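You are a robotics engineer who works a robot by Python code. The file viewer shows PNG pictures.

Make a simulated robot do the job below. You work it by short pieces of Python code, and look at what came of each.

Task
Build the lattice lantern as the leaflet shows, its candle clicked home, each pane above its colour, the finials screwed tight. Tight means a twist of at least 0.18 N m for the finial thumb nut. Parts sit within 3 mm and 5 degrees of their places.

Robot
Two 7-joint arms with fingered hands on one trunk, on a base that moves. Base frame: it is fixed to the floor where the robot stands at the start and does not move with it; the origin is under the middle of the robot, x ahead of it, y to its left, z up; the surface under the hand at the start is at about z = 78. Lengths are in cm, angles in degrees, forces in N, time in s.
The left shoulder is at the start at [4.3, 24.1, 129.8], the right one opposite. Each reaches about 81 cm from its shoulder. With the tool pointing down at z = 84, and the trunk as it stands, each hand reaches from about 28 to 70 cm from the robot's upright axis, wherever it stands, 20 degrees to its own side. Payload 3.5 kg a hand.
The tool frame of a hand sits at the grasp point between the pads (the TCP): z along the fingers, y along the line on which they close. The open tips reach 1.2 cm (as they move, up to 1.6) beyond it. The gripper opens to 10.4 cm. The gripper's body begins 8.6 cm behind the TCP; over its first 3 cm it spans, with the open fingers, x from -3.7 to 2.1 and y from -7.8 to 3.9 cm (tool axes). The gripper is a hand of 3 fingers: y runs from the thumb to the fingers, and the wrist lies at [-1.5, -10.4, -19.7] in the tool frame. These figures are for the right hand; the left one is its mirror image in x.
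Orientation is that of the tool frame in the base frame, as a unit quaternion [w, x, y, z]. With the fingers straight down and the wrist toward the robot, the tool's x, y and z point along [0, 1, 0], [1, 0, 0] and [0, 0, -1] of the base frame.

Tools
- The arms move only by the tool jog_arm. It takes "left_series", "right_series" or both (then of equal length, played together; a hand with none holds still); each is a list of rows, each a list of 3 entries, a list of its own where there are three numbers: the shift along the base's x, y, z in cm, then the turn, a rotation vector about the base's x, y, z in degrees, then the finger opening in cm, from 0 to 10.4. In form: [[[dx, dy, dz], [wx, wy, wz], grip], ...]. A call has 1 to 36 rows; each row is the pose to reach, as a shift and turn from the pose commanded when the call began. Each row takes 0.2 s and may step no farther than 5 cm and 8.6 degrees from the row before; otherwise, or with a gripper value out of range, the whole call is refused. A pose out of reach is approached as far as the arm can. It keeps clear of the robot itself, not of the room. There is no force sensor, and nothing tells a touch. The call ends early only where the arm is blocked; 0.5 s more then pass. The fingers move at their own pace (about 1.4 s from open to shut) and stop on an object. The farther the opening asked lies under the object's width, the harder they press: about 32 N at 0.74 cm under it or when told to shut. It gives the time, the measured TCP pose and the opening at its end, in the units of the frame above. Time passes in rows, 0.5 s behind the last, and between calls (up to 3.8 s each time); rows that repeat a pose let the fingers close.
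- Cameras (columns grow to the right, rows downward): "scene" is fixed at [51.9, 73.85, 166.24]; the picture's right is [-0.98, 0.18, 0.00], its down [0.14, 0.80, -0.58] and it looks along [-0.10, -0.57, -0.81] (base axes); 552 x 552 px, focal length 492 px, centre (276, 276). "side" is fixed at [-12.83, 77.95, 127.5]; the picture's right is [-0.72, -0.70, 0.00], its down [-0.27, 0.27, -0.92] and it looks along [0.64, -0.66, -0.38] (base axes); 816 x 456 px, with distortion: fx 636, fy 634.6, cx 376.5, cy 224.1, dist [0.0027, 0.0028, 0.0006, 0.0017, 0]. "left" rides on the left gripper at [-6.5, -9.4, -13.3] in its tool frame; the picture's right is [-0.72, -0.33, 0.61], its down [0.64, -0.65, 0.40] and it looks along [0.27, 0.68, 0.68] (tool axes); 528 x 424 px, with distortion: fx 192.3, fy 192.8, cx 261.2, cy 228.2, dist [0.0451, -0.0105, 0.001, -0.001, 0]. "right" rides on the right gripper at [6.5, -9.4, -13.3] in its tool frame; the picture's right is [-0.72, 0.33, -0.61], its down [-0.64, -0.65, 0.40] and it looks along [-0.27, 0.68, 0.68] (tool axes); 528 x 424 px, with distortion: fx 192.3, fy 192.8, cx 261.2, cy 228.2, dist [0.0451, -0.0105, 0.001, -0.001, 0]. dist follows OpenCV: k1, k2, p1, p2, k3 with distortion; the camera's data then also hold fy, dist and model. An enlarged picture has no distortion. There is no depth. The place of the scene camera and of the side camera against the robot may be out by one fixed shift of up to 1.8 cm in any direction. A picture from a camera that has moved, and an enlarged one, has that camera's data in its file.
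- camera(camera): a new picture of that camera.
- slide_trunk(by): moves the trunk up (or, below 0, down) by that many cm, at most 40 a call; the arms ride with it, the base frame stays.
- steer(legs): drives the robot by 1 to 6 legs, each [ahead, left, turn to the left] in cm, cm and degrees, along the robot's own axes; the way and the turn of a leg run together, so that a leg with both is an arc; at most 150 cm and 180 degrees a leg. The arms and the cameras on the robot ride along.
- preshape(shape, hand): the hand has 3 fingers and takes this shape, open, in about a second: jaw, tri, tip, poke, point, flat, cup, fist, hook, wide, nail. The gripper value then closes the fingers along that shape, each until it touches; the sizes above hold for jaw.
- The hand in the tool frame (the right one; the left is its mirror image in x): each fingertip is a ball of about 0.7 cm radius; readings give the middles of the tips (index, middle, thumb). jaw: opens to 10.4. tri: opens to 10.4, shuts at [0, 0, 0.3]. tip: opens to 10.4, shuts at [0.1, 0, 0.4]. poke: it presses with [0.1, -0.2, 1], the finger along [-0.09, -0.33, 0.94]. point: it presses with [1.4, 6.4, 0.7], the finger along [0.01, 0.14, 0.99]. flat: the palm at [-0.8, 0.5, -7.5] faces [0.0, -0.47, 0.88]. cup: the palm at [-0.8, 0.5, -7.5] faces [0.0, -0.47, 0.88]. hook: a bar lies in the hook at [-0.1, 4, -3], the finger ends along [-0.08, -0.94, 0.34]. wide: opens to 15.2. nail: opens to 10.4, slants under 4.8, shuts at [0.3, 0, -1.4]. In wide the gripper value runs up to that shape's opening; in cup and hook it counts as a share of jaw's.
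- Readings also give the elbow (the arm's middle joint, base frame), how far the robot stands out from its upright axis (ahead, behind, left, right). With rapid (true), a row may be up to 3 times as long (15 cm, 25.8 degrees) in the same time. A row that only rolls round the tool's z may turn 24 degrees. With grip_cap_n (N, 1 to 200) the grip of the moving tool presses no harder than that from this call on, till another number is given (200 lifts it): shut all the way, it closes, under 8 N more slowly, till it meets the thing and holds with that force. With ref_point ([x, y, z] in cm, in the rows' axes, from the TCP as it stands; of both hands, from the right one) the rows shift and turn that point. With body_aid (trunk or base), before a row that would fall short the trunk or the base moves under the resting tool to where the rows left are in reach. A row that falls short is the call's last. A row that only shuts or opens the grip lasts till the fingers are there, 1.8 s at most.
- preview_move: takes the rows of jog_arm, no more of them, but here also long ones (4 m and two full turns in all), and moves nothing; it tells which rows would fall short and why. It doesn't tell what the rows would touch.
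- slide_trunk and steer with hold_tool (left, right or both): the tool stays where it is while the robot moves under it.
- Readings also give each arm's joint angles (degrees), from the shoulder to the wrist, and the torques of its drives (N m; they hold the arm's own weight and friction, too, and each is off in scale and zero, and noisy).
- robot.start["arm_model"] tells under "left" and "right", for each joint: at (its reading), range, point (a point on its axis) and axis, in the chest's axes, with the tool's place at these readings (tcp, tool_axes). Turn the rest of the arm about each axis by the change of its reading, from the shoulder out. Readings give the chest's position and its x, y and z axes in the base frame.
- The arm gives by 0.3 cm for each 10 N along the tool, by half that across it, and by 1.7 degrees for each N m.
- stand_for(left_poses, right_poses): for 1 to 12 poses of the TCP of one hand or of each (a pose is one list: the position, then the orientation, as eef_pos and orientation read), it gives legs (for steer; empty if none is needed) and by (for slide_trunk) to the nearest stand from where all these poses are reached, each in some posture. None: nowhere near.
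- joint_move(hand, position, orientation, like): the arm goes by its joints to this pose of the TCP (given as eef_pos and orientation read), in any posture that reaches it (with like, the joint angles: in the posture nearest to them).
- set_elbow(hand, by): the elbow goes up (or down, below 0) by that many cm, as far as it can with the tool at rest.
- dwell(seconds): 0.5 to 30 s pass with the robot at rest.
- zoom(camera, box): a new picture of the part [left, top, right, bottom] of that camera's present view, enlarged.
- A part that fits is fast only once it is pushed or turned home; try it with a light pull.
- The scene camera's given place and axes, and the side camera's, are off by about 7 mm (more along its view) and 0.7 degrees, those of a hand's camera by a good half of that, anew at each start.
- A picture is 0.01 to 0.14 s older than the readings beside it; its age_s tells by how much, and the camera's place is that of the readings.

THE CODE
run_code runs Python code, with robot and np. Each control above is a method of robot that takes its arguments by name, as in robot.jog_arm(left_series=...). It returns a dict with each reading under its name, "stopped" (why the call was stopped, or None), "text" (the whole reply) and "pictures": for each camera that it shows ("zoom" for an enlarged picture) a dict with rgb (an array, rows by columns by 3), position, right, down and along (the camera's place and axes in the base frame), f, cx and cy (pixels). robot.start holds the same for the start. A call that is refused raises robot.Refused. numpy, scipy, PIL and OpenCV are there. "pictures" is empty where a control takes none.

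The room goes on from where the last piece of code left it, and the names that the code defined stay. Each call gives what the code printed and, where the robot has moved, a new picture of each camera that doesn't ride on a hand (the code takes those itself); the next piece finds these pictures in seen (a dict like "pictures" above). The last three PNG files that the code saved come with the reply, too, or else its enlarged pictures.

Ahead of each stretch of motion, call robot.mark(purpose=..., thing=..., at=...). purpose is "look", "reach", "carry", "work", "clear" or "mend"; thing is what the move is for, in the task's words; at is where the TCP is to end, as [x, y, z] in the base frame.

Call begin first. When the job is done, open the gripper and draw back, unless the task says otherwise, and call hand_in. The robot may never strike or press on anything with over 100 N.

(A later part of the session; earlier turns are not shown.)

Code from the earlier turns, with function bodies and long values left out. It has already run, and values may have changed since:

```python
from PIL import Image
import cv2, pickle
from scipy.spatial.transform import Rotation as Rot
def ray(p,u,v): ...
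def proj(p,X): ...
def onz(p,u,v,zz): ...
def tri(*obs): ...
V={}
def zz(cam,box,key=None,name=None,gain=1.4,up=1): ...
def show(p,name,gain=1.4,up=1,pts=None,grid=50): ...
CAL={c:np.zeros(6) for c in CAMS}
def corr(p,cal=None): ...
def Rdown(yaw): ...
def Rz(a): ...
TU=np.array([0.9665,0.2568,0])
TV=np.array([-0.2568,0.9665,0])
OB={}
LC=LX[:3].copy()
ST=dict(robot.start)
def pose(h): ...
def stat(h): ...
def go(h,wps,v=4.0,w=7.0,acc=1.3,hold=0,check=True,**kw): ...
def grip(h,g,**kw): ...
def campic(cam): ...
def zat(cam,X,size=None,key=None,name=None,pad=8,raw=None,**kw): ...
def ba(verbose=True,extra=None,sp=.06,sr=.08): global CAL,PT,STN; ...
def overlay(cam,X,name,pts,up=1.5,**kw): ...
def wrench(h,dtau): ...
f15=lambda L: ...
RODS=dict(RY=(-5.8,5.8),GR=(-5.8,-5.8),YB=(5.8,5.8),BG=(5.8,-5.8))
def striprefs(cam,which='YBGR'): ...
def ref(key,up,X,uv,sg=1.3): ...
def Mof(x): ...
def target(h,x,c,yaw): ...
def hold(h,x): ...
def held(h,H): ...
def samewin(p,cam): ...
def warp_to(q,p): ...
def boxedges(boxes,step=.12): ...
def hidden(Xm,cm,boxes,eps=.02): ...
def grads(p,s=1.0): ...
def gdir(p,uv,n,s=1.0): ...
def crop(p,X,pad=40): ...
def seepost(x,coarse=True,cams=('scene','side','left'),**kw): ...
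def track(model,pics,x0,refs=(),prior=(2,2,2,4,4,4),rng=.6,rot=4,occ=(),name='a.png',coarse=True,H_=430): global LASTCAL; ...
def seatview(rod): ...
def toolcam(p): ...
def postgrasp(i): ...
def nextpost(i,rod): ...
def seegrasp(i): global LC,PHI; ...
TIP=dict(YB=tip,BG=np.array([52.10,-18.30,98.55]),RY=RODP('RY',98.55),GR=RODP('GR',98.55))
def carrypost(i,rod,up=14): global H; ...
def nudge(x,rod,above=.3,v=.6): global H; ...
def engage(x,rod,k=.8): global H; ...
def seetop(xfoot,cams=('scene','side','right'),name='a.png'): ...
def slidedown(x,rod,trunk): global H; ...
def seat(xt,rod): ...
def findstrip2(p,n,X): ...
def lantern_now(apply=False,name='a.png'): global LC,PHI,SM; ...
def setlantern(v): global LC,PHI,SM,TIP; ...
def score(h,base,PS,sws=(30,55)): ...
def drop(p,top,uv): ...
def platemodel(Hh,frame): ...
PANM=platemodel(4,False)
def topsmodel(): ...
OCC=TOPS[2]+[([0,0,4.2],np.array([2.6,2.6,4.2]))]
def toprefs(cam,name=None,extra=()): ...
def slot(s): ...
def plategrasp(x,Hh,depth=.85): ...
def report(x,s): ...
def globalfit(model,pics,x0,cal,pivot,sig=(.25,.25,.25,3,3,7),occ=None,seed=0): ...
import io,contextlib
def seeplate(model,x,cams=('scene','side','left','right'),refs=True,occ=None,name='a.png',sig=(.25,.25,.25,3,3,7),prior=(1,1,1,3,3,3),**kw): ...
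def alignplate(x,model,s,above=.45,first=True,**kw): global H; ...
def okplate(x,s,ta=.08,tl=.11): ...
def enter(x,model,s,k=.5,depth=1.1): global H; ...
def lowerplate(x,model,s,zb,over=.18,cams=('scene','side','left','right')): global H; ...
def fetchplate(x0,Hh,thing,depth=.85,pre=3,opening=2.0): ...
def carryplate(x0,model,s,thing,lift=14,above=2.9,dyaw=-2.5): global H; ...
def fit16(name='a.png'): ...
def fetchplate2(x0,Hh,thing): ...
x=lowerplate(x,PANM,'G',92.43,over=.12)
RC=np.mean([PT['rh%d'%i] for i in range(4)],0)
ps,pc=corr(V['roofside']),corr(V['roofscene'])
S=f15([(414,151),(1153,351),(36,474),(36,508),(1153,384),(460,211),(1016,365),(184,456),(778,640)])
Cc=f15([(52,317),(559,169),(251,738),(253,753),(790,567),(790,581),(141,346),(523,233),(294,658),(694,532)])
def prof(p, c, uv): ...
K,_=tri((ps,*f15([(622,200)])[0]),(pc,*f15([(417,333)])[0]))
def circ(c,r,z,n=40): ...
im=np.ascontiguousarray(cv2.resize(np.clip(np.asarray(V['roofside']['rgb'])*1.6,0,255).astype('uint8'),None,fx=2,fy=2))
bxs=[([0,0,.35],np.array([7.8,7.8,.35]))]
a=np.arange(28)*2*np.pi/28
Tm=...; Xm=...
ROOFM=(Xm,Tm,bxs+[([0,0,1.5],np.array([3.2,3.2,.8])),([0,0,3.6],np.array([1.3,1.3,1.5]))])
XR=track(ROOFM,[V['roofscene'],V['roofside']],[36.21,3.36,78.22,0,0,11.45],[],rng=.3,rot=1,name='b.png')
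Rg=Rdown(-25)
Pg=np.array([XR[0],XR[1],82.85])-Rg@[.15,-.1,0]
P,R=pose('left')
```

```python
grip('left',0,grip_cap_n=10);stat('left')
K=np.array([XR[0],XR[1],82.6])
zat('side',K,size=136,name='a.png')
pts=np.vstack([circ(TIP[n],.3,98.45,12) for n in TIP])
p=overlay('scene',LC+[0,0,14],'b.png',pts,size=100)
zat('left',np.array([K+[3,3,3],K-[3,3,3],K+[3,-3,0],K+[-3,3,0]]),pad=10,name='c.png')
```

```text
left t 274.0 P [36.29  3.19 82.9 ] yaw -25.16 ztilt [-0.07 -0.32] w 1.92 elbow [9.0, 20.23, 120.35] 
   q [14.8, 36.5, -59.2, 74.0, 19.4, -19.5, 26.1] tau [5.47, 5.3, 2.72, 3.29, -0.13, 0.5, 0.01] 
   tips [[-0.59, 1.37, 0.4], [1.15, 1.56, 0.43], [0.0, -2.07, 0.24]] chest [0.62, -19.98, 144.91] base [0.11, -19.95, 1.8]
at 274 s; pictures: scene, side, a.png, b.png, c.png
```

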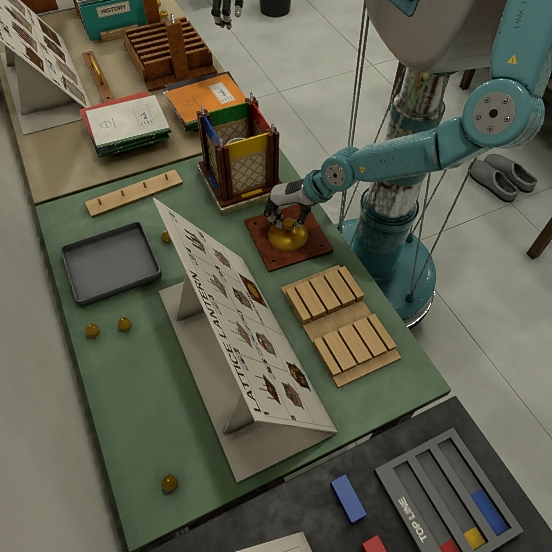

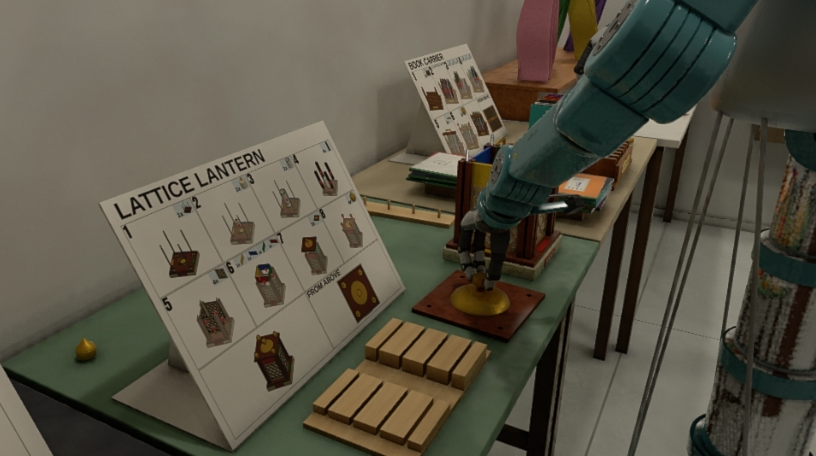

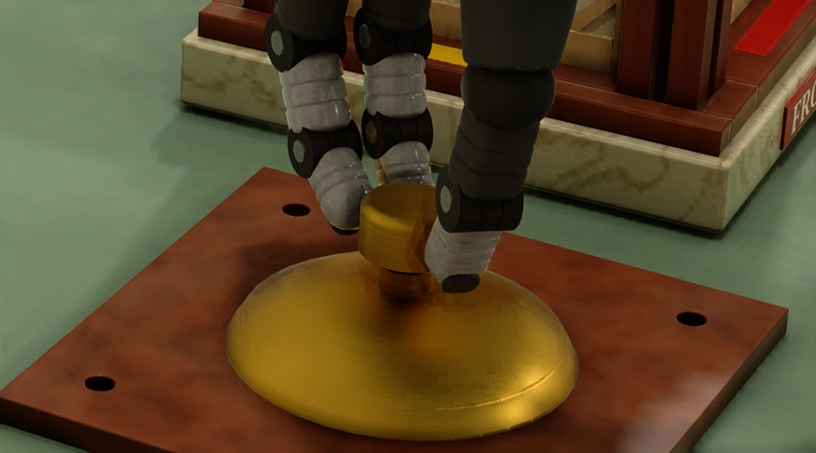

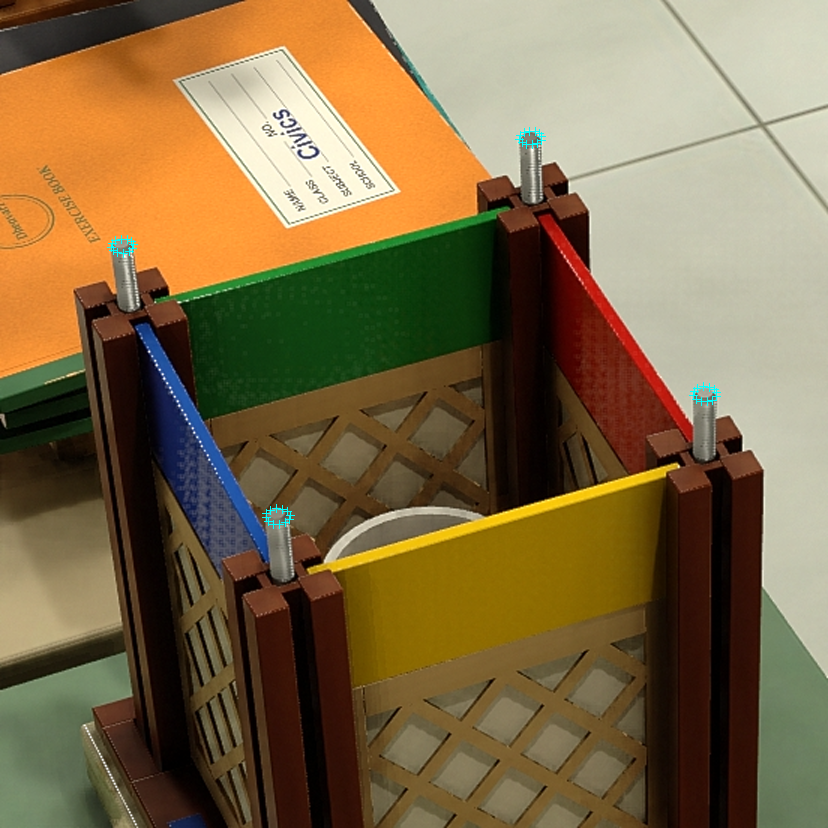

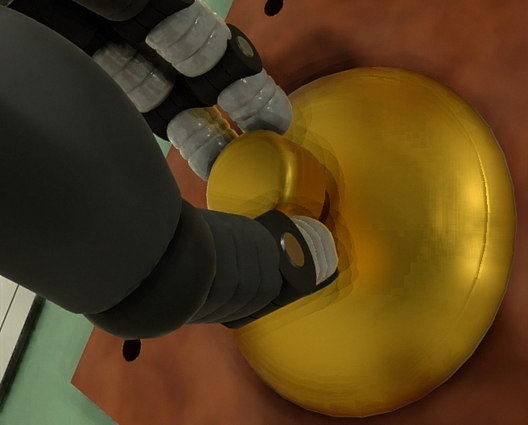

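```python
TC=np.mean([TIP[n] for n in TIP],0);print(TC)
d=(TIP['YB']+TIP['BG']-TIP['RY']-TIP['GR']);d2=(TIP['YB']+TIP['RY']-TIP['BG']-TIP['GR']);TY=(np.degrees(np.arctan2(d[1],d[0]))+np.degrees(np.arctan2(d2[1],d2[0]))-90)/2;print(TY)
XR[3:5]=0
XR=track(ROOFM,[zat('scene',XR[:3],size=100),zat('side',XR[:3],size=160)],XR,[],prior=(1,1,.05,.2,.2,3),rng=.4,rot=2,name=None)
H=hold('left',XR);P,R=pose('left');Pt,Rt=target('left',XR,TC+[0,0,1.3],TY)
robot.mark(purpose='carry',thing='roof',at=[Pt[0],Pt[1],101.3])
go('left',[dict(P=P+[0,0,2],v=1.2,r=.5),dict(P=[P[0],P[1],Pt[2]+1.4],r=3.5),dict(P=Pt+[0,0,1.2],R=Rt,r=1),dict(P=Pt,v=.7)],v=3.2,hold=1);stat('left')
def seeroof(x,cams=('scene','side','left','right'),sig=(.2,.2,.2,2,2,2.5)):
    M=Mof(x);C8=np.array([x[:3]+M@[a,b,c] for a in(-8,8) for b in(-8,8) for c in(0,.7)]);pics=[];rf=[];cal=dict(CAL)
    for c in cams:
        if c in('left','right'):
            pics.append(zat(c,C8,pad=8))
            with contextlib.redirect_stdout(io.StringIO()): rf+=striprefs(c)
        else: pics.append(zat(c,C8,pad=6))
    xg=globalfit(ROOFM,pics,x,cal,[0,0,4.2],sig,OCC)
    x=track(ROOFM,pics,xg,rf,occ=OCC,coarse=False,prior=(1,1,1,3,3,3));fit16()
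    roofrep(x);return x
def roofrep(x):
    M=Mof(x)@Rz(0);E={n:(x[:3]+M@[*RODS[n],0]-TIP[n]).round(2) for n in TIP};print('holes - tips',E,'dyaw %.2f'%(x[5]-TY));return np.array(list(E.values()))
x=seeroof(held('left',H));H=hold('left',x)
```

```text
[ 44.34 -15.29  98.55]
14.017365962745195
track [36.18  3.4  78.22 -0.1  -0.19 11.54] sd [0.02 0.03 0.03 0.07 0.08 0.06] ['scene 346/455', 'side 401/455']
rows 18 err [-0.23 -0.22 -0.03] [ 0.1  -0.06 -0.31]
left t 277.9 P [ 44.24 -15.72 104.5 ] yaw -23.00 ztilt [-0.19 -0.13] w 1.73 elbow [19.18, 12.73, 121.79] 
   q [35.6, 20.3, -60.3, 99.5, 18.2, -69.5, 38.2] tau [9.51, -0.37, 3.97, 4.86, -0.37, 0.81, -0.05] 
   tips [[-0.57, 1.3, 0.36], [1.15, 1.56, 0.43], [0.21, -1.91, 0.33]] chest [0.64, -19.98, 144.9] base [0.11, -19.95, 1.8]
track [ 44.18 -15.31  99.81  -0.07   1.18  15.28] sd [0.02 0.03 0.02 0.05 0.06 0.05] ['scene 396/455', 'side 318/455', 'left 393/450', 'right 424/455']
holes - tips {'YB': array([-0.33,  0.01,  1.17]), 'BG': array([-0.08,  0.14,  1.12]), 'RY': array([-0.26, -0.19,  1.41]), 'GR': array([ 0.02, -0.08,  1.36])} dyaw 1.26
at 278 s; pictures: scene, side, a.png
```

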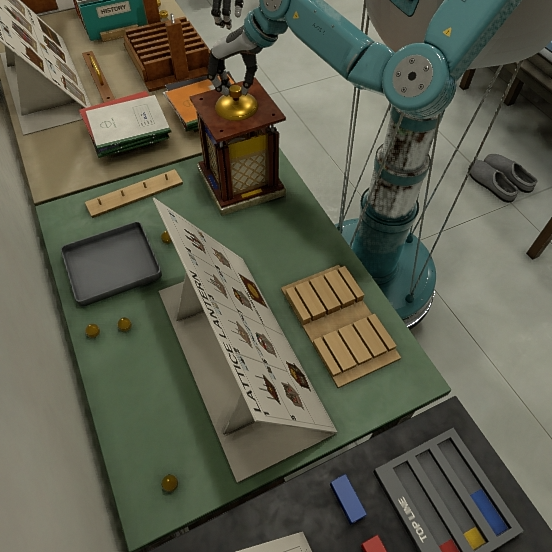

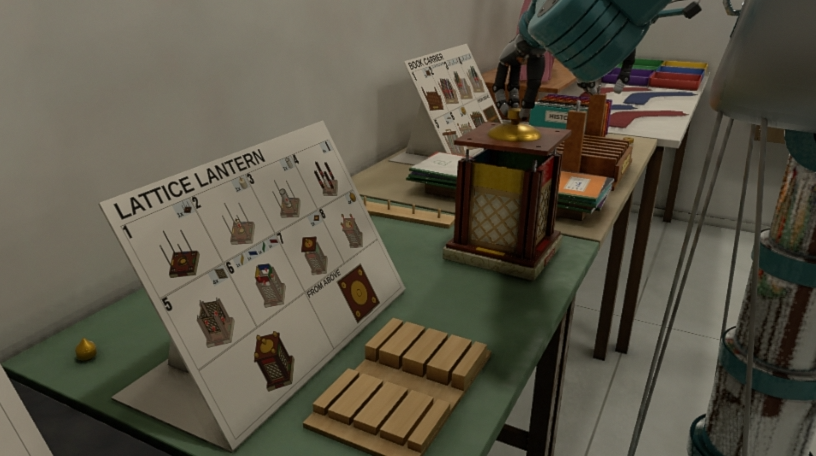

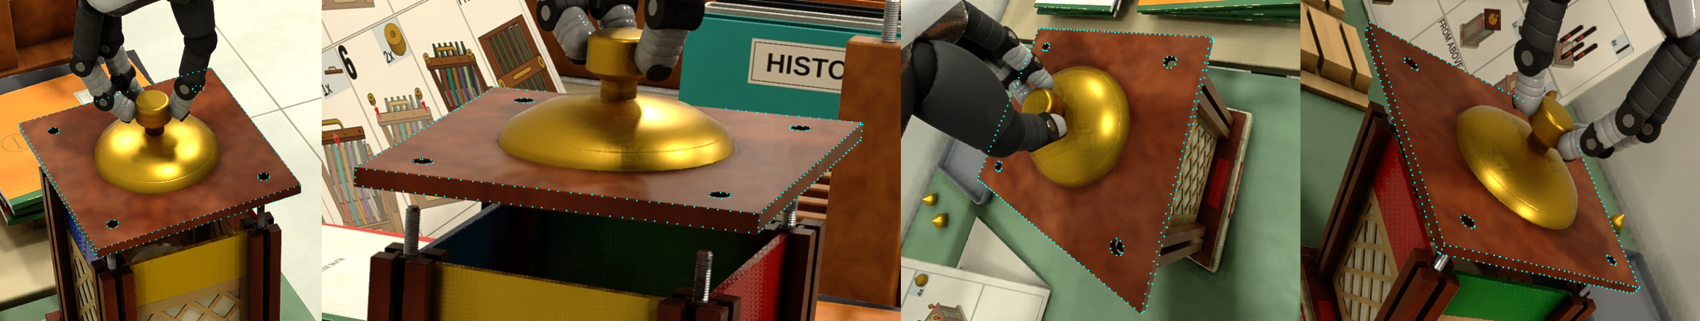

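```python
Pt,Rt=target('left',x,TC+[0,0,.28],TY)
go('left',[dict(P=Pt,R=Rt,v=.3)],v=1,w=2.2,hold=1)
x=seeroof(held('left',H),sig=(.12,.12,.12,1,1,1));H=hold('left',x);print(ST['left_width'],ST['left_fingertips'])
```

```text
rows 5 err [ 0.2   0.18 -0.07] [ 0.09 -0.1   0.44]
track [ 44.47 -15.16  98.84   0.02   0.07  14.11] sd [0.02 0.03 0.02 0.06 0.06 0.05] ['scene 386/455', 'side 306/455', 'left 366/450', 'right 380/455']
holes - tips {'YB': array([0.11, 0.08, 0.29]), 'BG': array([0.13, 0.16, 0.28]), 'RY': array([0.12, 0.12, 0.3 ]), 'GR': array([0.17, 0.16, 0.3 ])} dyaw 0.10
1.73 [[-0.57, 1.3, 0.36], [1.15, 1.56, 0.43], [0.21, -1.91, 0.33]]
at 279 s; pictures: scene, side, a.png
```

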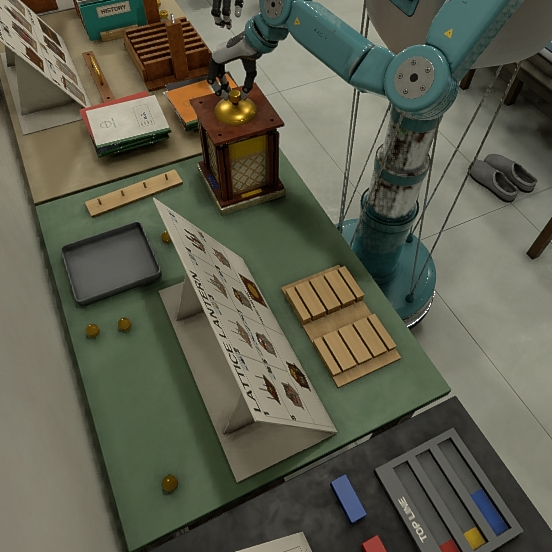

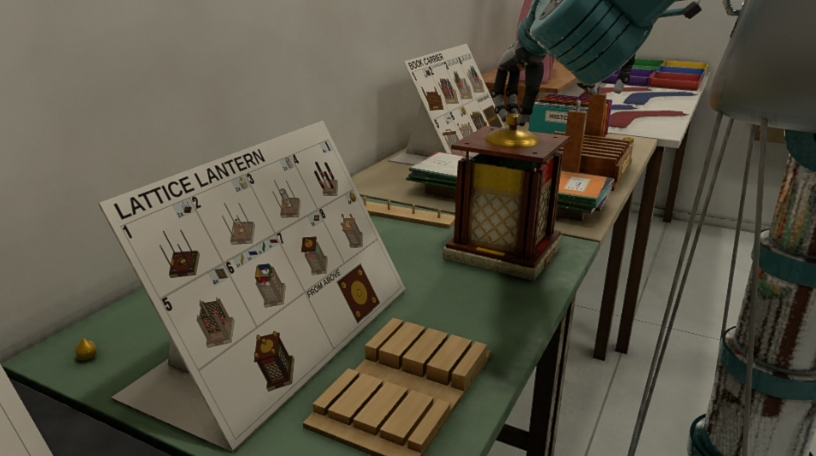

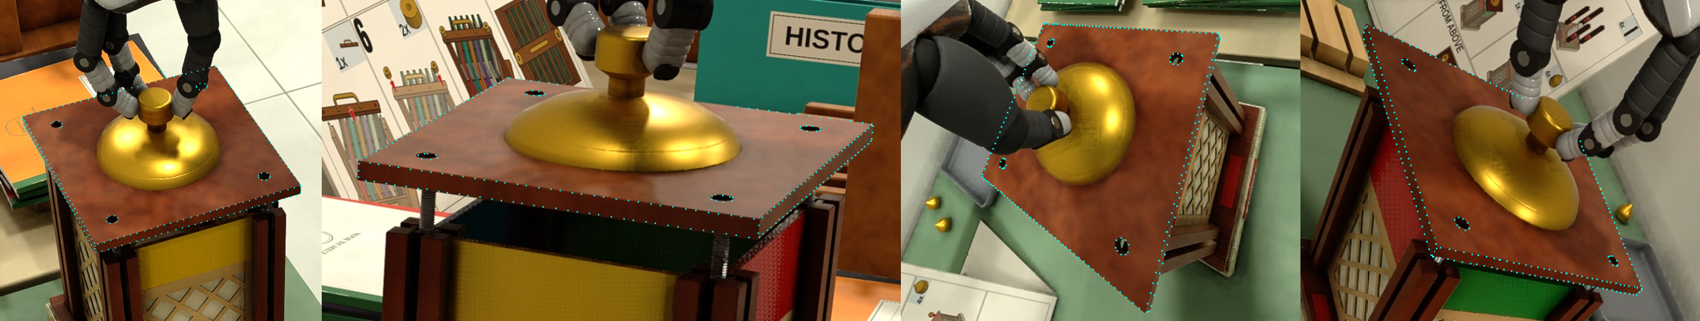

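```python
P,R=pose('left');d=(TC-x[:3])*[.8,.8,0];tau0=np.array(ST['left_joint torques'])
go('left',[dict(P=P+d+[0,0,-.1],r=.05,v=.2),dict(P=P+d+[0,0,-.8],v=.3)],v=.5);print('F',wrench('left',np.array(ST['left_joint torques'])-tau0))
xh=held('left',H);x=seeroof(xh+[0,0,.2,0,0,0],sig=(.12,.12,.3,1.5,1.5,1));print('slip',x-xh);H=hold('left',x);print(ST['left_width'],ST['left_fingertips'])
```

```text
rows 4 err [-0.14  0.12  0.04] [-0.06  0.1  -0.  ]
F [-0.16  0.03  0.21]
track [ 44.33 -15.18  98.12   0.15   0.02  14.07] sd [0.02 0.03 0.02 0.06 0.06 0.05] ['scene 395/455', 'side 311/455', 'left 379/450', 'right 421/455']
holes - tips {'YB': array([-0.04,  0.05, -0.42]), 'BG': array([-0.02,  0.13, -0.45]), 'RY': array([-0.02,  0.09, -0.42]), 'GR': array([ 0.01,  0.14, -0.45])} dyaw 0.05
slip [ 0.11 -0.04  0.03  0.19 -0.15 -0.04]
1.73 [[-0.57, 1.3, 0.36], [1.15, 1.56, 0.43], [0.21, -1.91, 0.33]]
at 280 s; pictures: scene, side, a.png
```

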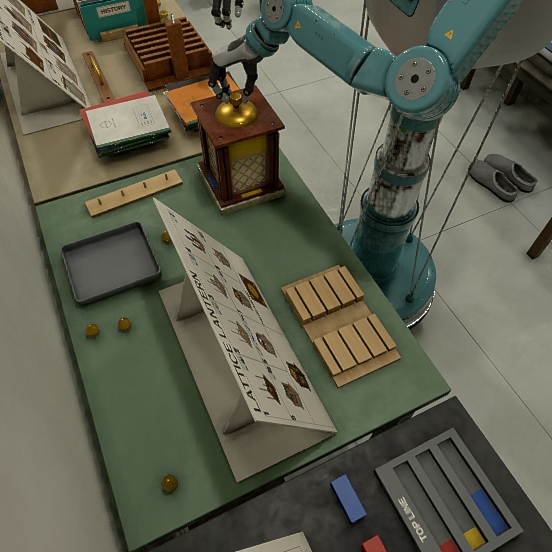

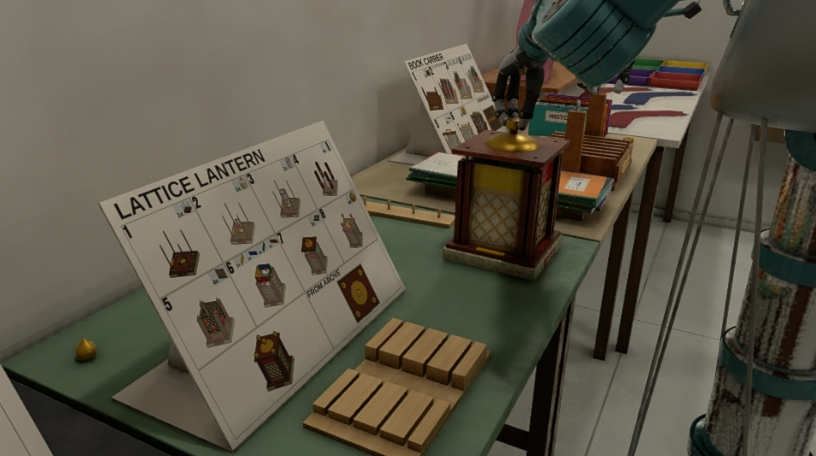

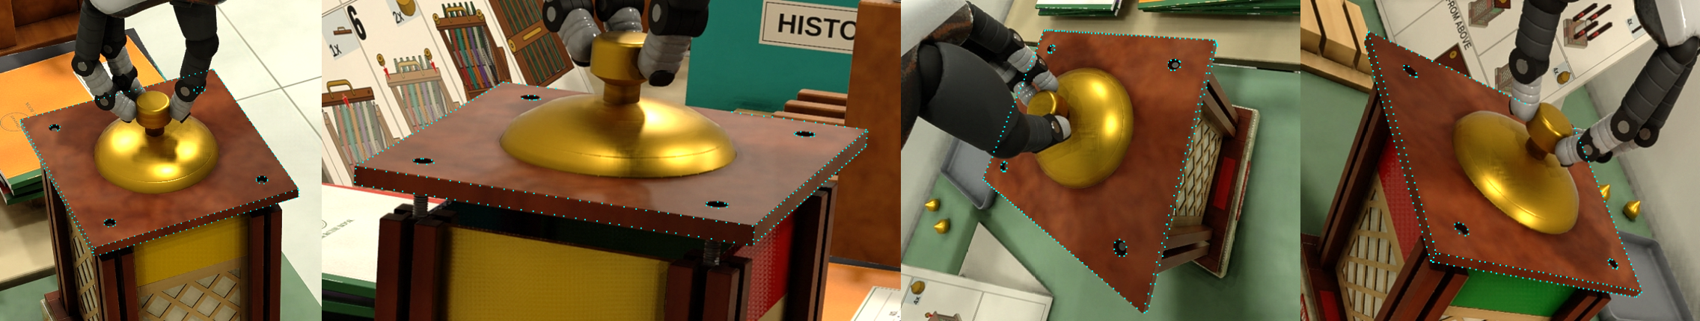

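```python
P,R=pose('left');d=(TC-x[:3])*[.5,.5,0];tau0=np.array(ST['left_joint torques'])
go('left',[dict(P=P+d+[0,0,96.5-x[2]],v=.4)],v=.5);print('F',wrench('left',np.array(ST['left_joint torques'])-tau0))
xh=held('left',H);x=seeroof(xh+[0,0,.1,0,0,0],sig=(.1,.1,.2,1,1,1));print('slip',x-xh);H=hold('left',x);XROOF=x.copy()
print(robot.start['arm_model']['left'])
print({k:np.array(v).shape for k,v in OB.items()})
```

```text
rows 5 err [ 0.08 -0.02  0.19] [ 0.06 -0.1   0.  ]
F [-0.17  0.81  5.61]
track [ 44.4  -15.27  96.71  -0.1   -0.09  13.95] sd [0.02 0.03 0.02 0.06 0.06 0.05] ['scene 389/455', 'side 298/455', 'left 359/450', 'right 338/455']
holes - tips {'YB': array([ 0.05, -0.04, -1.85]), 'BG': array([ 0.04,  0.03, -1.82]), 'RY': array([ 0.05,  0.03, -1.86]), 'GR': array([ 0.07,  0.07, -1.83])} dyaw -0.07
slip [-0.03 -0.02  0.02 -0.31 -0.01 -0.12]
{'at': [12.55, 9.79, -18.13, 142.8, -0.28, -113.12, 20.42], 'range': [[-66.0, 170.0], [-23.0, 147.0], [-147.0, 147.0], [2.0, 144.0], [-164.0, 164.0], [-115.0, 115.0], [-172.0, 172.0]], 'point': [[2.0, 17.35, 0.0], [2.0, 24.05, 0.0], [3.94, 25.59, -8.7], [11.15, 28.3, -28.57], [17.22, 25.03, -22.22], [24.74, 18.96, -5.95], [28.32, 18.96, -10.12]], 'axis': [[0.0, -1.0, 0.0], [0.9761, 0.0, 0.2172], [-0.214, -0.1701, 0.9619], [-0.2687, -0.9365, -0.2253], [-0.3973, 0.3209, -0.8597], [-0.2644, -0.9372, -0.2276], [-0.6522, -0.0001, 0.7581]], 'slides': [False, False, False, False, False, False, False], 'tcp': [36.43, 17.45, -24.96], 'tool_axes': [[-0.0002, 1.0, 0.0], [0.9979, 0.0002, 0.0646], [0.0646, 0.0, -0.9979]]}
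{'leaflet': (1476, 3), 'leaflet2': (1408, 3), 'wall': (2376, 3), 'lattices': (624, 3), 'post0': (136, 3), 'post1': (136, 3), 'post2': (136, 3), 'post3': (136, 3), 'rods': (148, 3)}
at 282 s; pictures: scene, side, a.png
```

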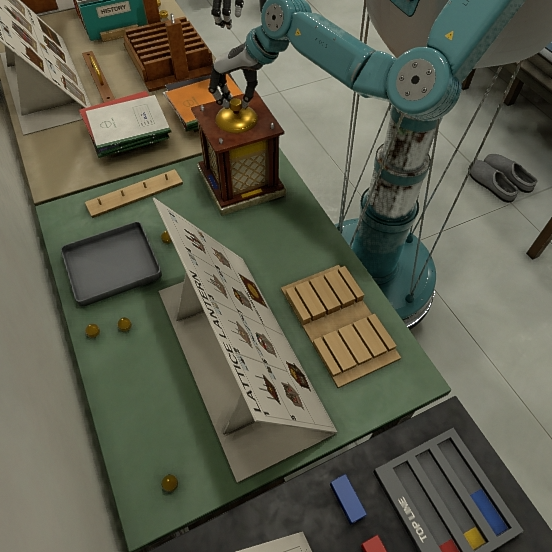

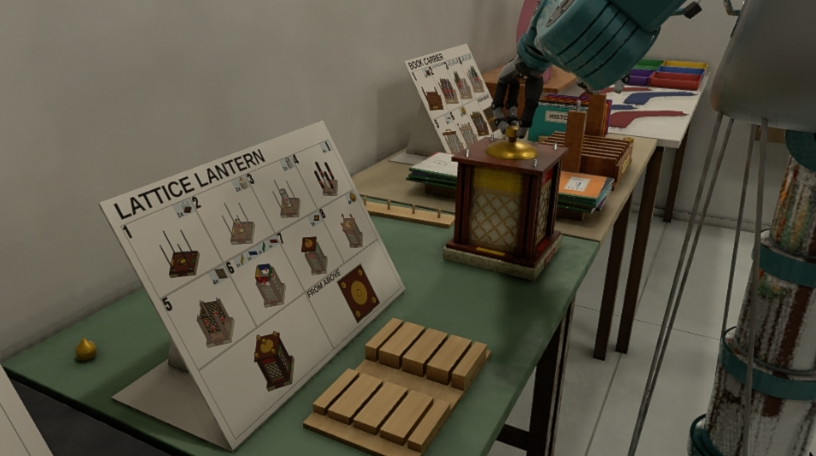

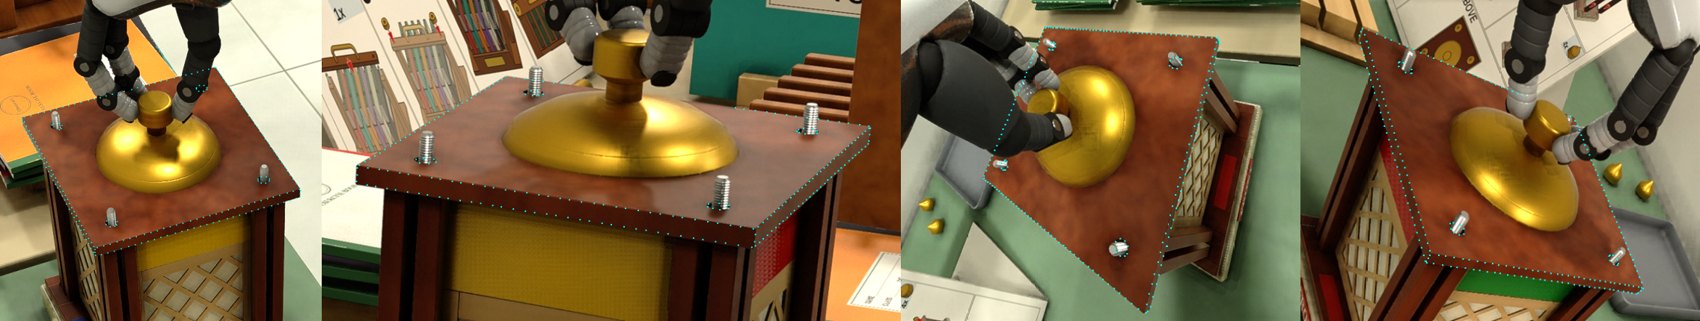

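```python
FIN={'f4':np.array([63.4,-.7,78.2]),'f2':np.array([72.79,20.81,78.2]),'f1':np.array([78.99,21.15,78.2]),'f3':np.array([65.9,52.2,78.2])}
def tile(items,name,sz=400,half=3.0,gain=1.6):
    ims=[];out=[]
    for cam,X in items:
        p=zat(cam,np.array([X+[a,b,c] for a in(-half,half) for b in(-half,half) for c in(-1,4)]),pad=2) if cam in('left','right') else zat(cam,X+[0,0,1.5],size={'scene':46,'side':68}[cam])
        c=corr(p);m=proj(c,X+[0,0,1.4]);s=c['f']/np.linalg.norm(X-c['position'])*half/ (((X-c['position'])@c['along'])/np.linalg.norm(X-c['position']))
        k=sz/(2*s);A=np.array([[k,0,sz/2-k*m[0]],[0,k,sz/2-k*m[1]]])
        ims.append(cv2.warpAffine(np.clip(np.asarray(p['rgb'])*gain,0,255).astype('uint8'),A,(sz,sz),flags=cv2.INTER_CUBIC));out.append((p,k,A[:,2].copy()))
    Image.fromarray(np.hstack(ims)).save(name);return out,ims
TA,_=tile([('side',FIN['f3']),('scene',FIN['f3']),('scene',FIN['f2']),('scene',FIN['f1'])],'a.png')
TB,_=tile([('scene',FIN['f4']),('right',FIN['f2']),('right',FIN['f1']),('left',FIN['f2'])],'b.png')
show(campic('right'),'c.png',up=1.5)
```

```text
at 282 s; pictures: a.png, b.png, c.png
```

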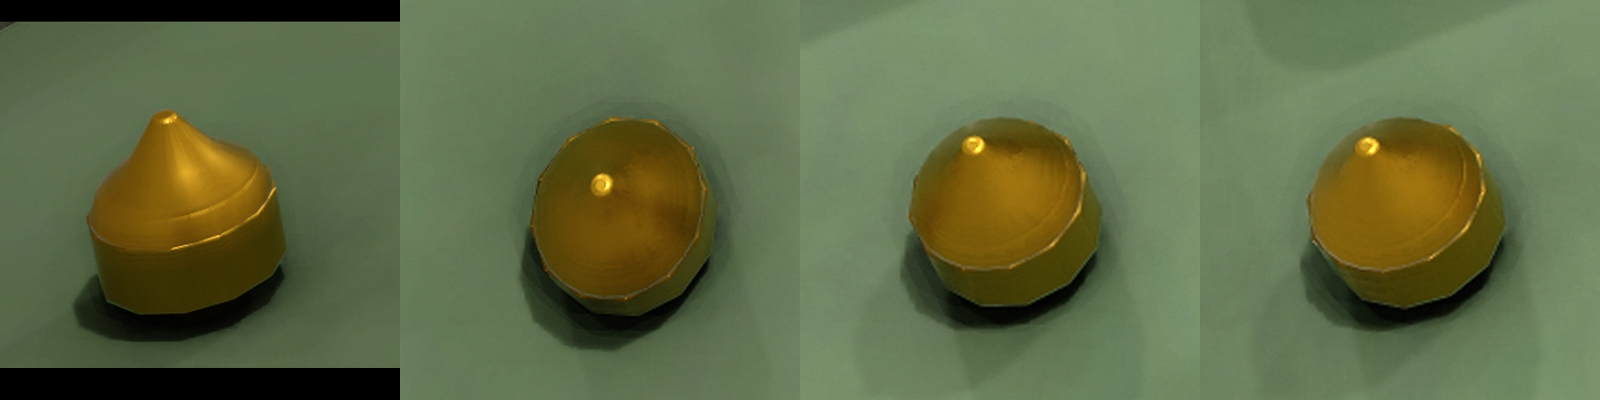

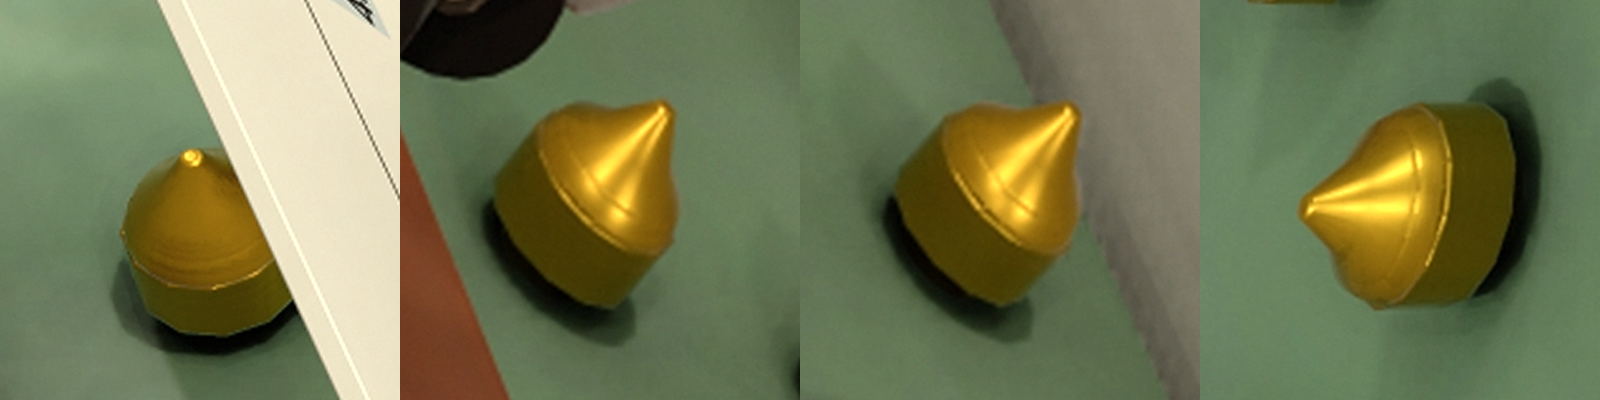

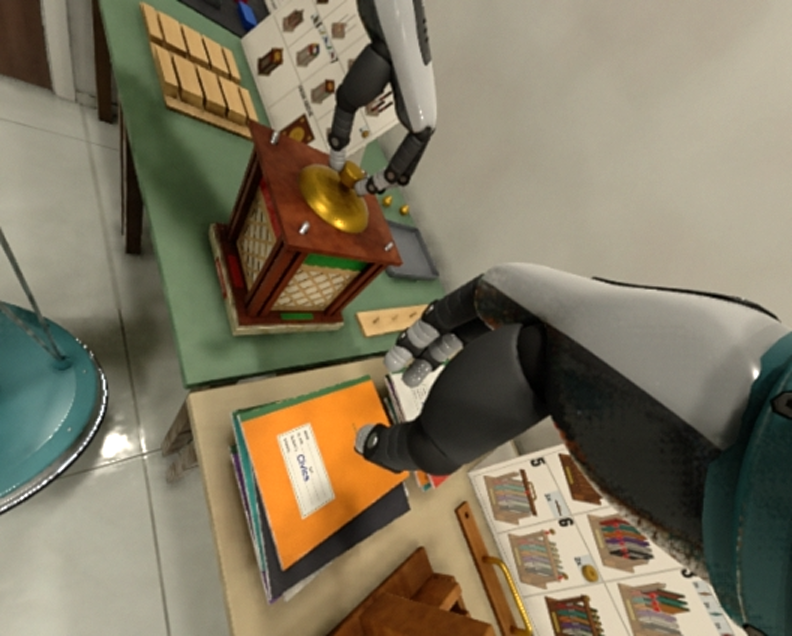

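```python
def tp(T,i,u,v,sz=400):
    p,k,o=T[i];return (corr(p),(u-sz*i-o[0])/k,(v-o[1])/k)
t3,e=tri(tp(TA,0,165,116),tp(TA,1,602,184));print('f3',t3,e)
t2,e=tri(tp(TA,2,973,145),tp(TB,1,667,106),tp(TB,3,1304,210));print('f2',t2,e)
t1,e=tri(tp(TA,3,1367,146),tp(TB,2,1072,107));print('f1',t1,e)
t4=onz(*tp(TB,0,192,157),t2[2]);print('f4',t4)
for uv in[(86,220),(276,187),(104,303),(286,255)]:
    c,u,v=tp(TA,0,*uv);print(prof(c,t3,(u,v)))
def drawfin(T,ims,tips,name,rings):
    out=[]
    for i,(t,im) in enumerate(zip(tips,ims)):
        p,k,o=T[i];im=im.copy()
        for r,dz in rings:
            for q in proj(corr(p),circ(t,r,t[2]-dz,24)): cv2.circle(im,tuple(np.round(q*k+o).astype(int).tolist()),1,(0,255,255),-1)
        out.append(im)
    Image.fromarray(np.hstack(out)).save(name)
TA,ia=tile([('side',FIN['f3']),('scene',FIN['f3']),('scene',FIN['f2']),('scene',FIN['f1'])],'a.png')
TB,ib=tile([('scene',FIN['f4']),('right',FIN['f2']),('right',FIN['f1']),('left',FIN['f2'])],'b.png')
rings=[(1.33,1.5),(1.33,2.7)]
drawfin(TA,ia,[t3,t3,t2,t1],'a.png',rings);drawfin(TB,ib,[t4,t2,t1,t2],'b.png',rings)
# leaflet's step 8 close up
zz('side',[325,195,385,250],name='c.png',up=1.5)
```

```text
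f3 [65.59 52.48 81.37] [0.06, 0.06]
f2 [72.71 20.85 81.27] [0.06, 0.09, 0.11]
f1 [78.92 21.24 81.37] [0.02, 0.02]
f4 [63.26 -0.11 81.27]
(np.float64(1.36), np.float64(79.97))
(np.float64(1.2), np.float64(79.73))
(np.float64(1.36), np.float64(78.52))
(np.float64(1.16), np.float64(78.55))
at 282 s; pictures: a.png, b.png, c.png
```

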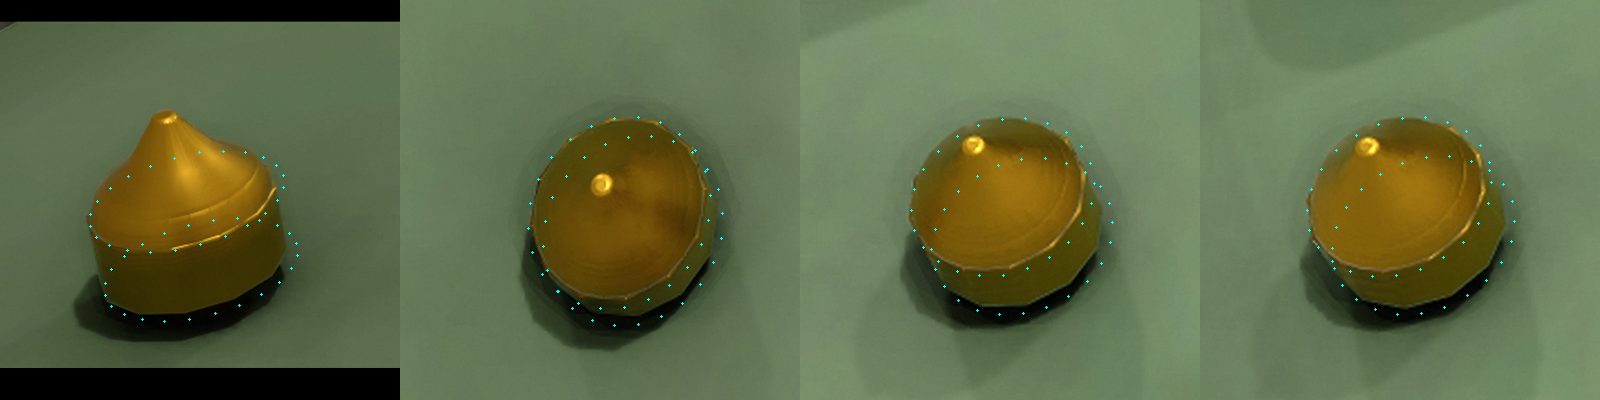

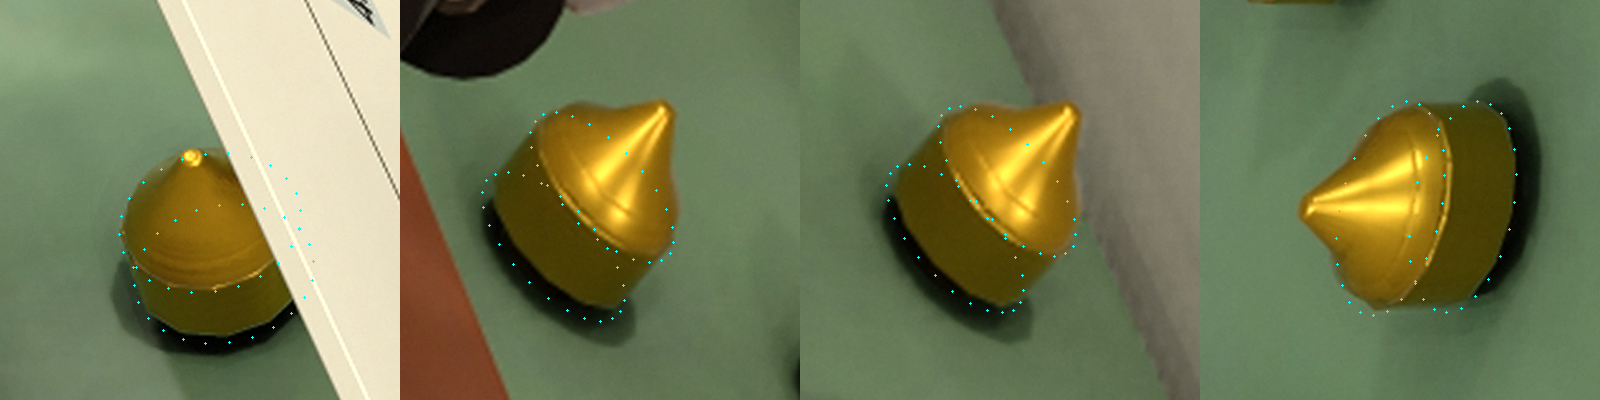

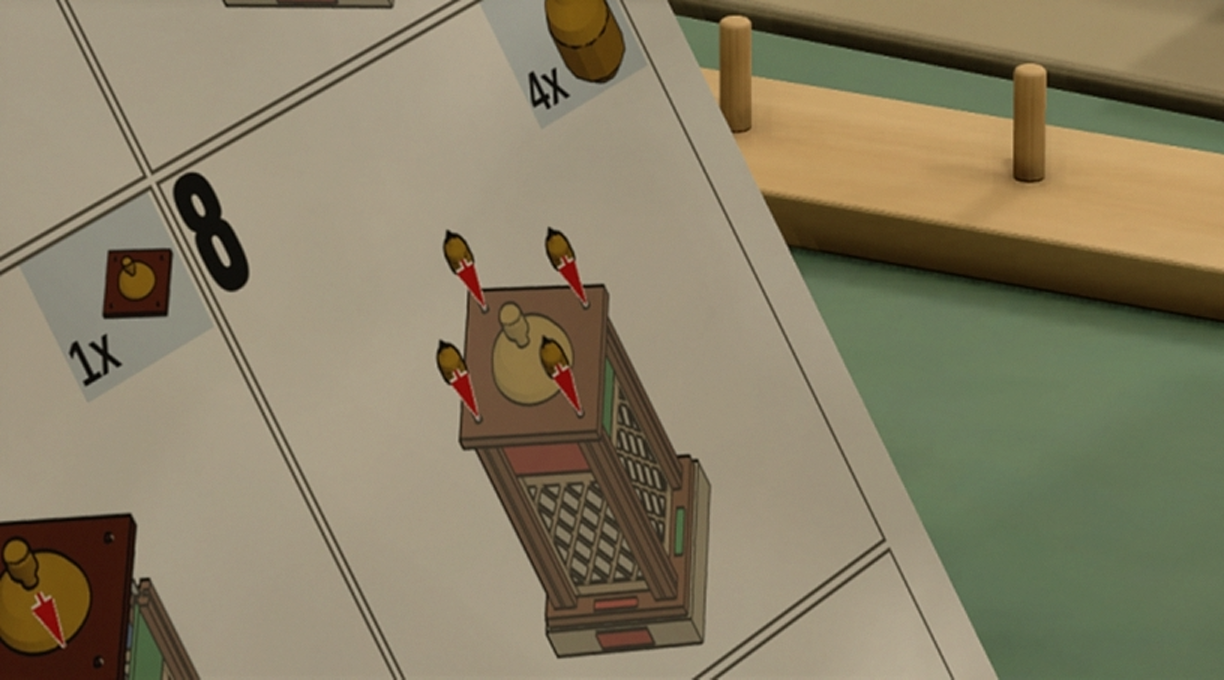

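```python
FIN={'f4':np.array([63.3,-.12,78.2]),'f2':np.array([72.76,20.85,78.2]),'f1':np.array([78.97,21.24,78.2]),'f3':np.array([65.62,52.5,78.2])}
p=zz('scene',[40,160,260,380],key='tr',name='a.png',up=1.5)
p=zz('scene',[120,280,350,510],key='lf',name='b.png',up=1.5)
uvw=lambda X:np.array([X[0]*TU[0]+X[1]*TU[1],X[0]*TV[0]+X[1]*TV[1],X[2]]).round(1)
L=OB['leaflet'];Lu=np.array([uvw(q) for q in L]);print(Lu.min(0),Lu.max(0))
for z in(78,82,86,90,94,98,102):
    m=(Lu[:,2]>=z)&(Lu[:,2]<z+4);print(z,Lu[m].min(0),Lu[m].max(0))
for n in FIN: print(n,uvw(FIN[n]))
print(uvw(LC))
show(campic('left'),'c.png',up=1.5)
```

```text
[47.8 -4.  78.3] [ 67.2  37.9 104.8]
78 [47.8 -4.  78.3] [67.2 37.9 81.9]
82 [50.2 -4.  82.1] [66.2 37.9 85.9]
86 [52.2 -4.  86. ] [65.2 37.9 89.8]
90 [54.6 -4.  90.2] [64.  37.9 93.8]
94 [57. -4. 94.] [63.  37.9 97.9]
98 [59. -4. 98.] [ 61.9  37.9 101.8]
102 [ 61.4  -4.  102.1] [ 62.9  37.9 104.8]
f4 [ 61.1 -16.4  78.2]
f2 [75.7  1.5 78.2]
f1 [81.8  0.2 78.2]
f3 [76.9 33.9 78.2]
[ 39.  -26.2  81.4]
at 282 s; pictures: a.png, b.png, c.png
```

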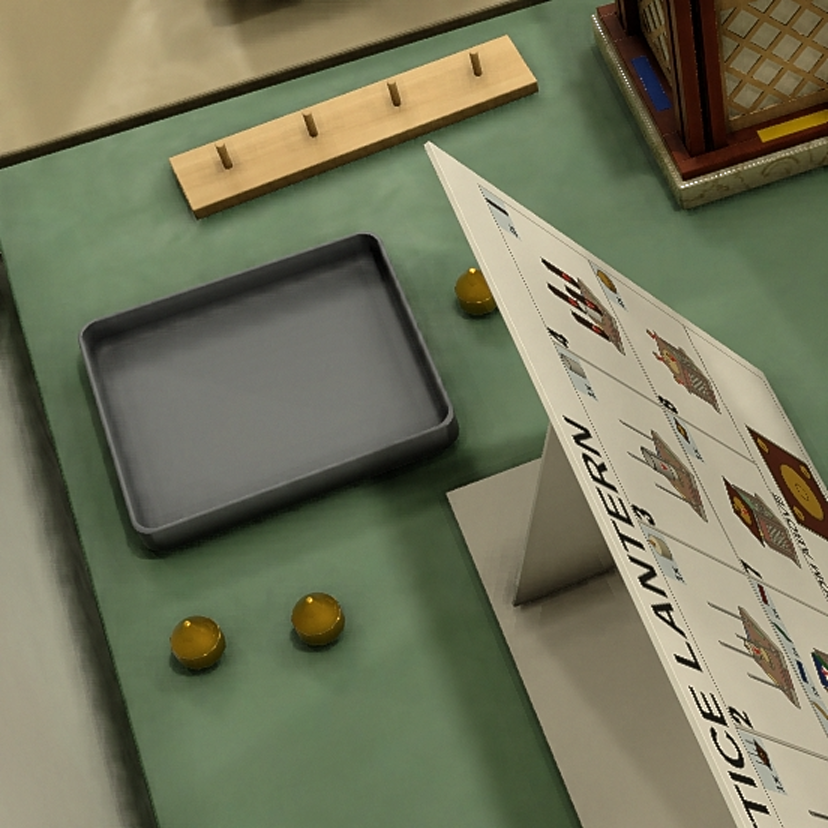

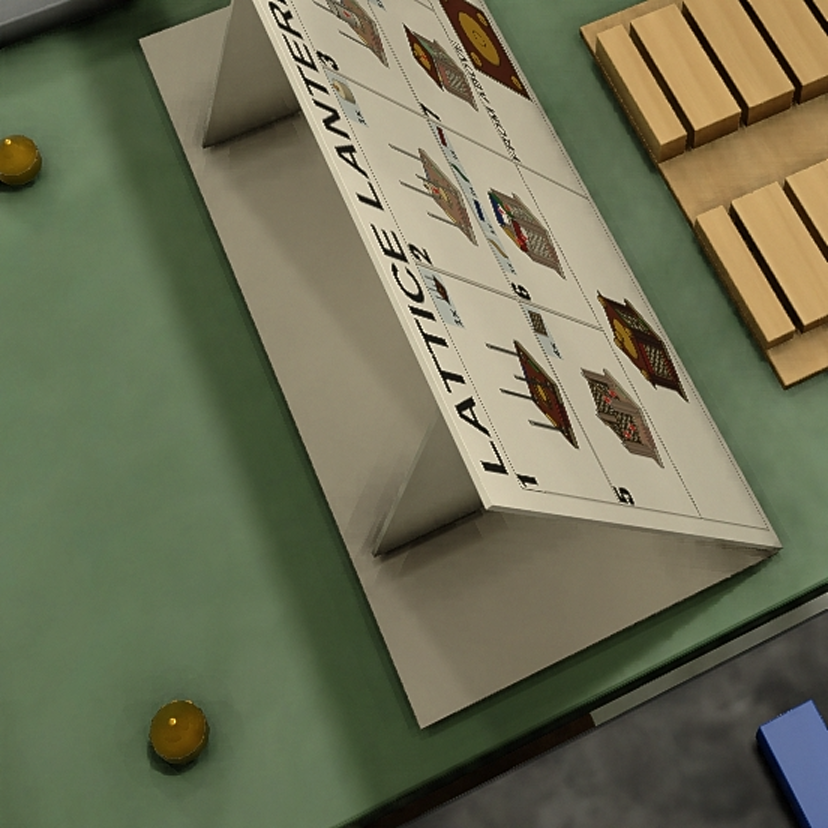

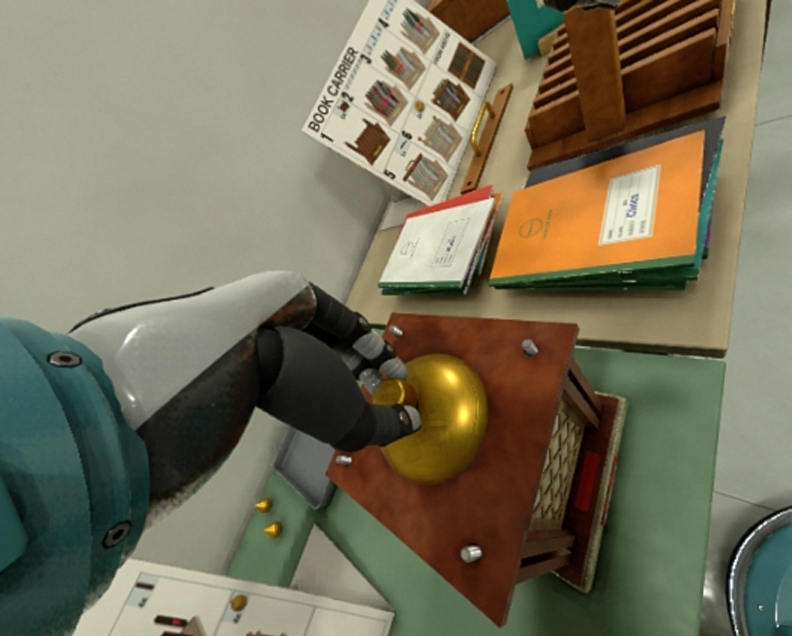

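```python
c=corr(V['tr'])
for uv in f15([(375,233),(458,420),(140,540),(78,328)]): print('tray rim',uvw(onz(c,*uv,80.3)),uvw(onz(c,*uv,81)))
for uv in f15([(457,437),(150,551)]): print('tray foot',uvw(onz(c,*uv,78.3)))
for uv in f15([(0,255),(160,827),(447,492)]): print('table back edge / plate',uvw(onz(c,*uv,78.15)))
def pv(h,poses,g=3):
    P,R=pose(h);rows=[[(np.array(p)-P).tolist(),Rot.from_matrix(r@R.T).as_rotvec(degrees=True).tolist(),g] for p,r in poses]
    return robot.preview_move(**{h+'_series':rows})['text']
for n in ('YB','RY','BG','GR'):
    Pn=TIP[n]+[0,0,1]
    print(n,'down',pv('left',[(Pn+[0,0,5],Rdown(-25))]+[(Pn,Rdown(y)) for y in range(-30,-201,-10)])[:230])
    print(n,'up',pv('left',[(Pn+[0,0,5],Rdown(-25))]+[(Pn,Rdown(y)) for y in range(-20,141,10)])[:230])
```

```text
tray rim [ 65.5 -22.5  80.3] [ 65.5 -21.8  81. ]
tray rim [65.1 -7.1 80.3] [65.2 -6.6 81. ]
tray rim [83.  -6.6 80.3] [82.9 -6.1 81. ]
tray rim [ 83.1 -22.6  80.3] [ 83.  -21.9  81. ]
tray foot [65.4 -7.5 78.3]
tray foot [83.  -7.2 78.3]
table back edge / plate [ 86.7 -32.3  78.2]
table back edge / plate [86.1  9.  78.2]
table back edge / plate [67.1 -4.2 78.2]
YB down left hand would fall short: row 11, 12, 13, 14, 15, 16, 17, 18, 19 (row 11: the arm is stretched; short by 0.2 cm and 7.0 degrees; the last pose is in reach with the trunk moved by -15.0 cm; with body_aid the robot looks for a pla
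YB up left hand would fall short: row 15, 16, 17, 18 (row 15: the arm is stretched; short by 0.2 cm and 10.0 degrees; the last pose is in reach with the trunk moved by -25.0 cm; with body_aid the robot looks for a place from which the r
RY down every row is in reach
left fingertips at the last pose, as now bent (base frame): [[36.3, -10.0, 98.9], [35.5, -11.6, 98.9], [39.1, -11.8, 99.0]]
RY up left hand would fall short: row 16, 17, 18 (row 16: joint 6, 7 at its end (1 is at the shoulder); short by 0.2 cm and 10.0 degrees; another posture of the arm reaches the last pose; with body_aid the robot looks for a place from w
BG down left hand would fall short: row 9, 10, 11, 12, 13, 14, 15, 16, 17, 18, 19 (row 9: the arm is stretched; short by 0.3 cm and 12.0 degrees; no clear posture reaches the last pose from here; it does with the base 10.0 cm ahead and 0.
BG up left hand would fall short: row 10, 11, 12, 13, 14, 15, 16, 17, 18 (row 10: joint 2 at its end (1 is at the shoulder); short by 0.3 cm and 6.0 degrees; no clear posture reaches the last pose from here; it does with the base 10.0 c
GR down left hand would fall short: row 14, 15, 16, 17, 18, 19 (row 14: the arm is stretched; short by 0.2 cm and 5.0 degrees; the last pose is in reach with the trunk moved by -25.0 cm; with body_aid the robot looks for a place from whic
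GR up left hand would fall short: row 13, 14, 15, 16, 17, 18 (row 13: the arm would meet the robot's body; short by 0.1 cm and 13.0 degrees; the last pose is in reach with the trunk moved by -25.0 cm; with body_aid the robot looks for a
at 282 s; pictures: scene, side
```

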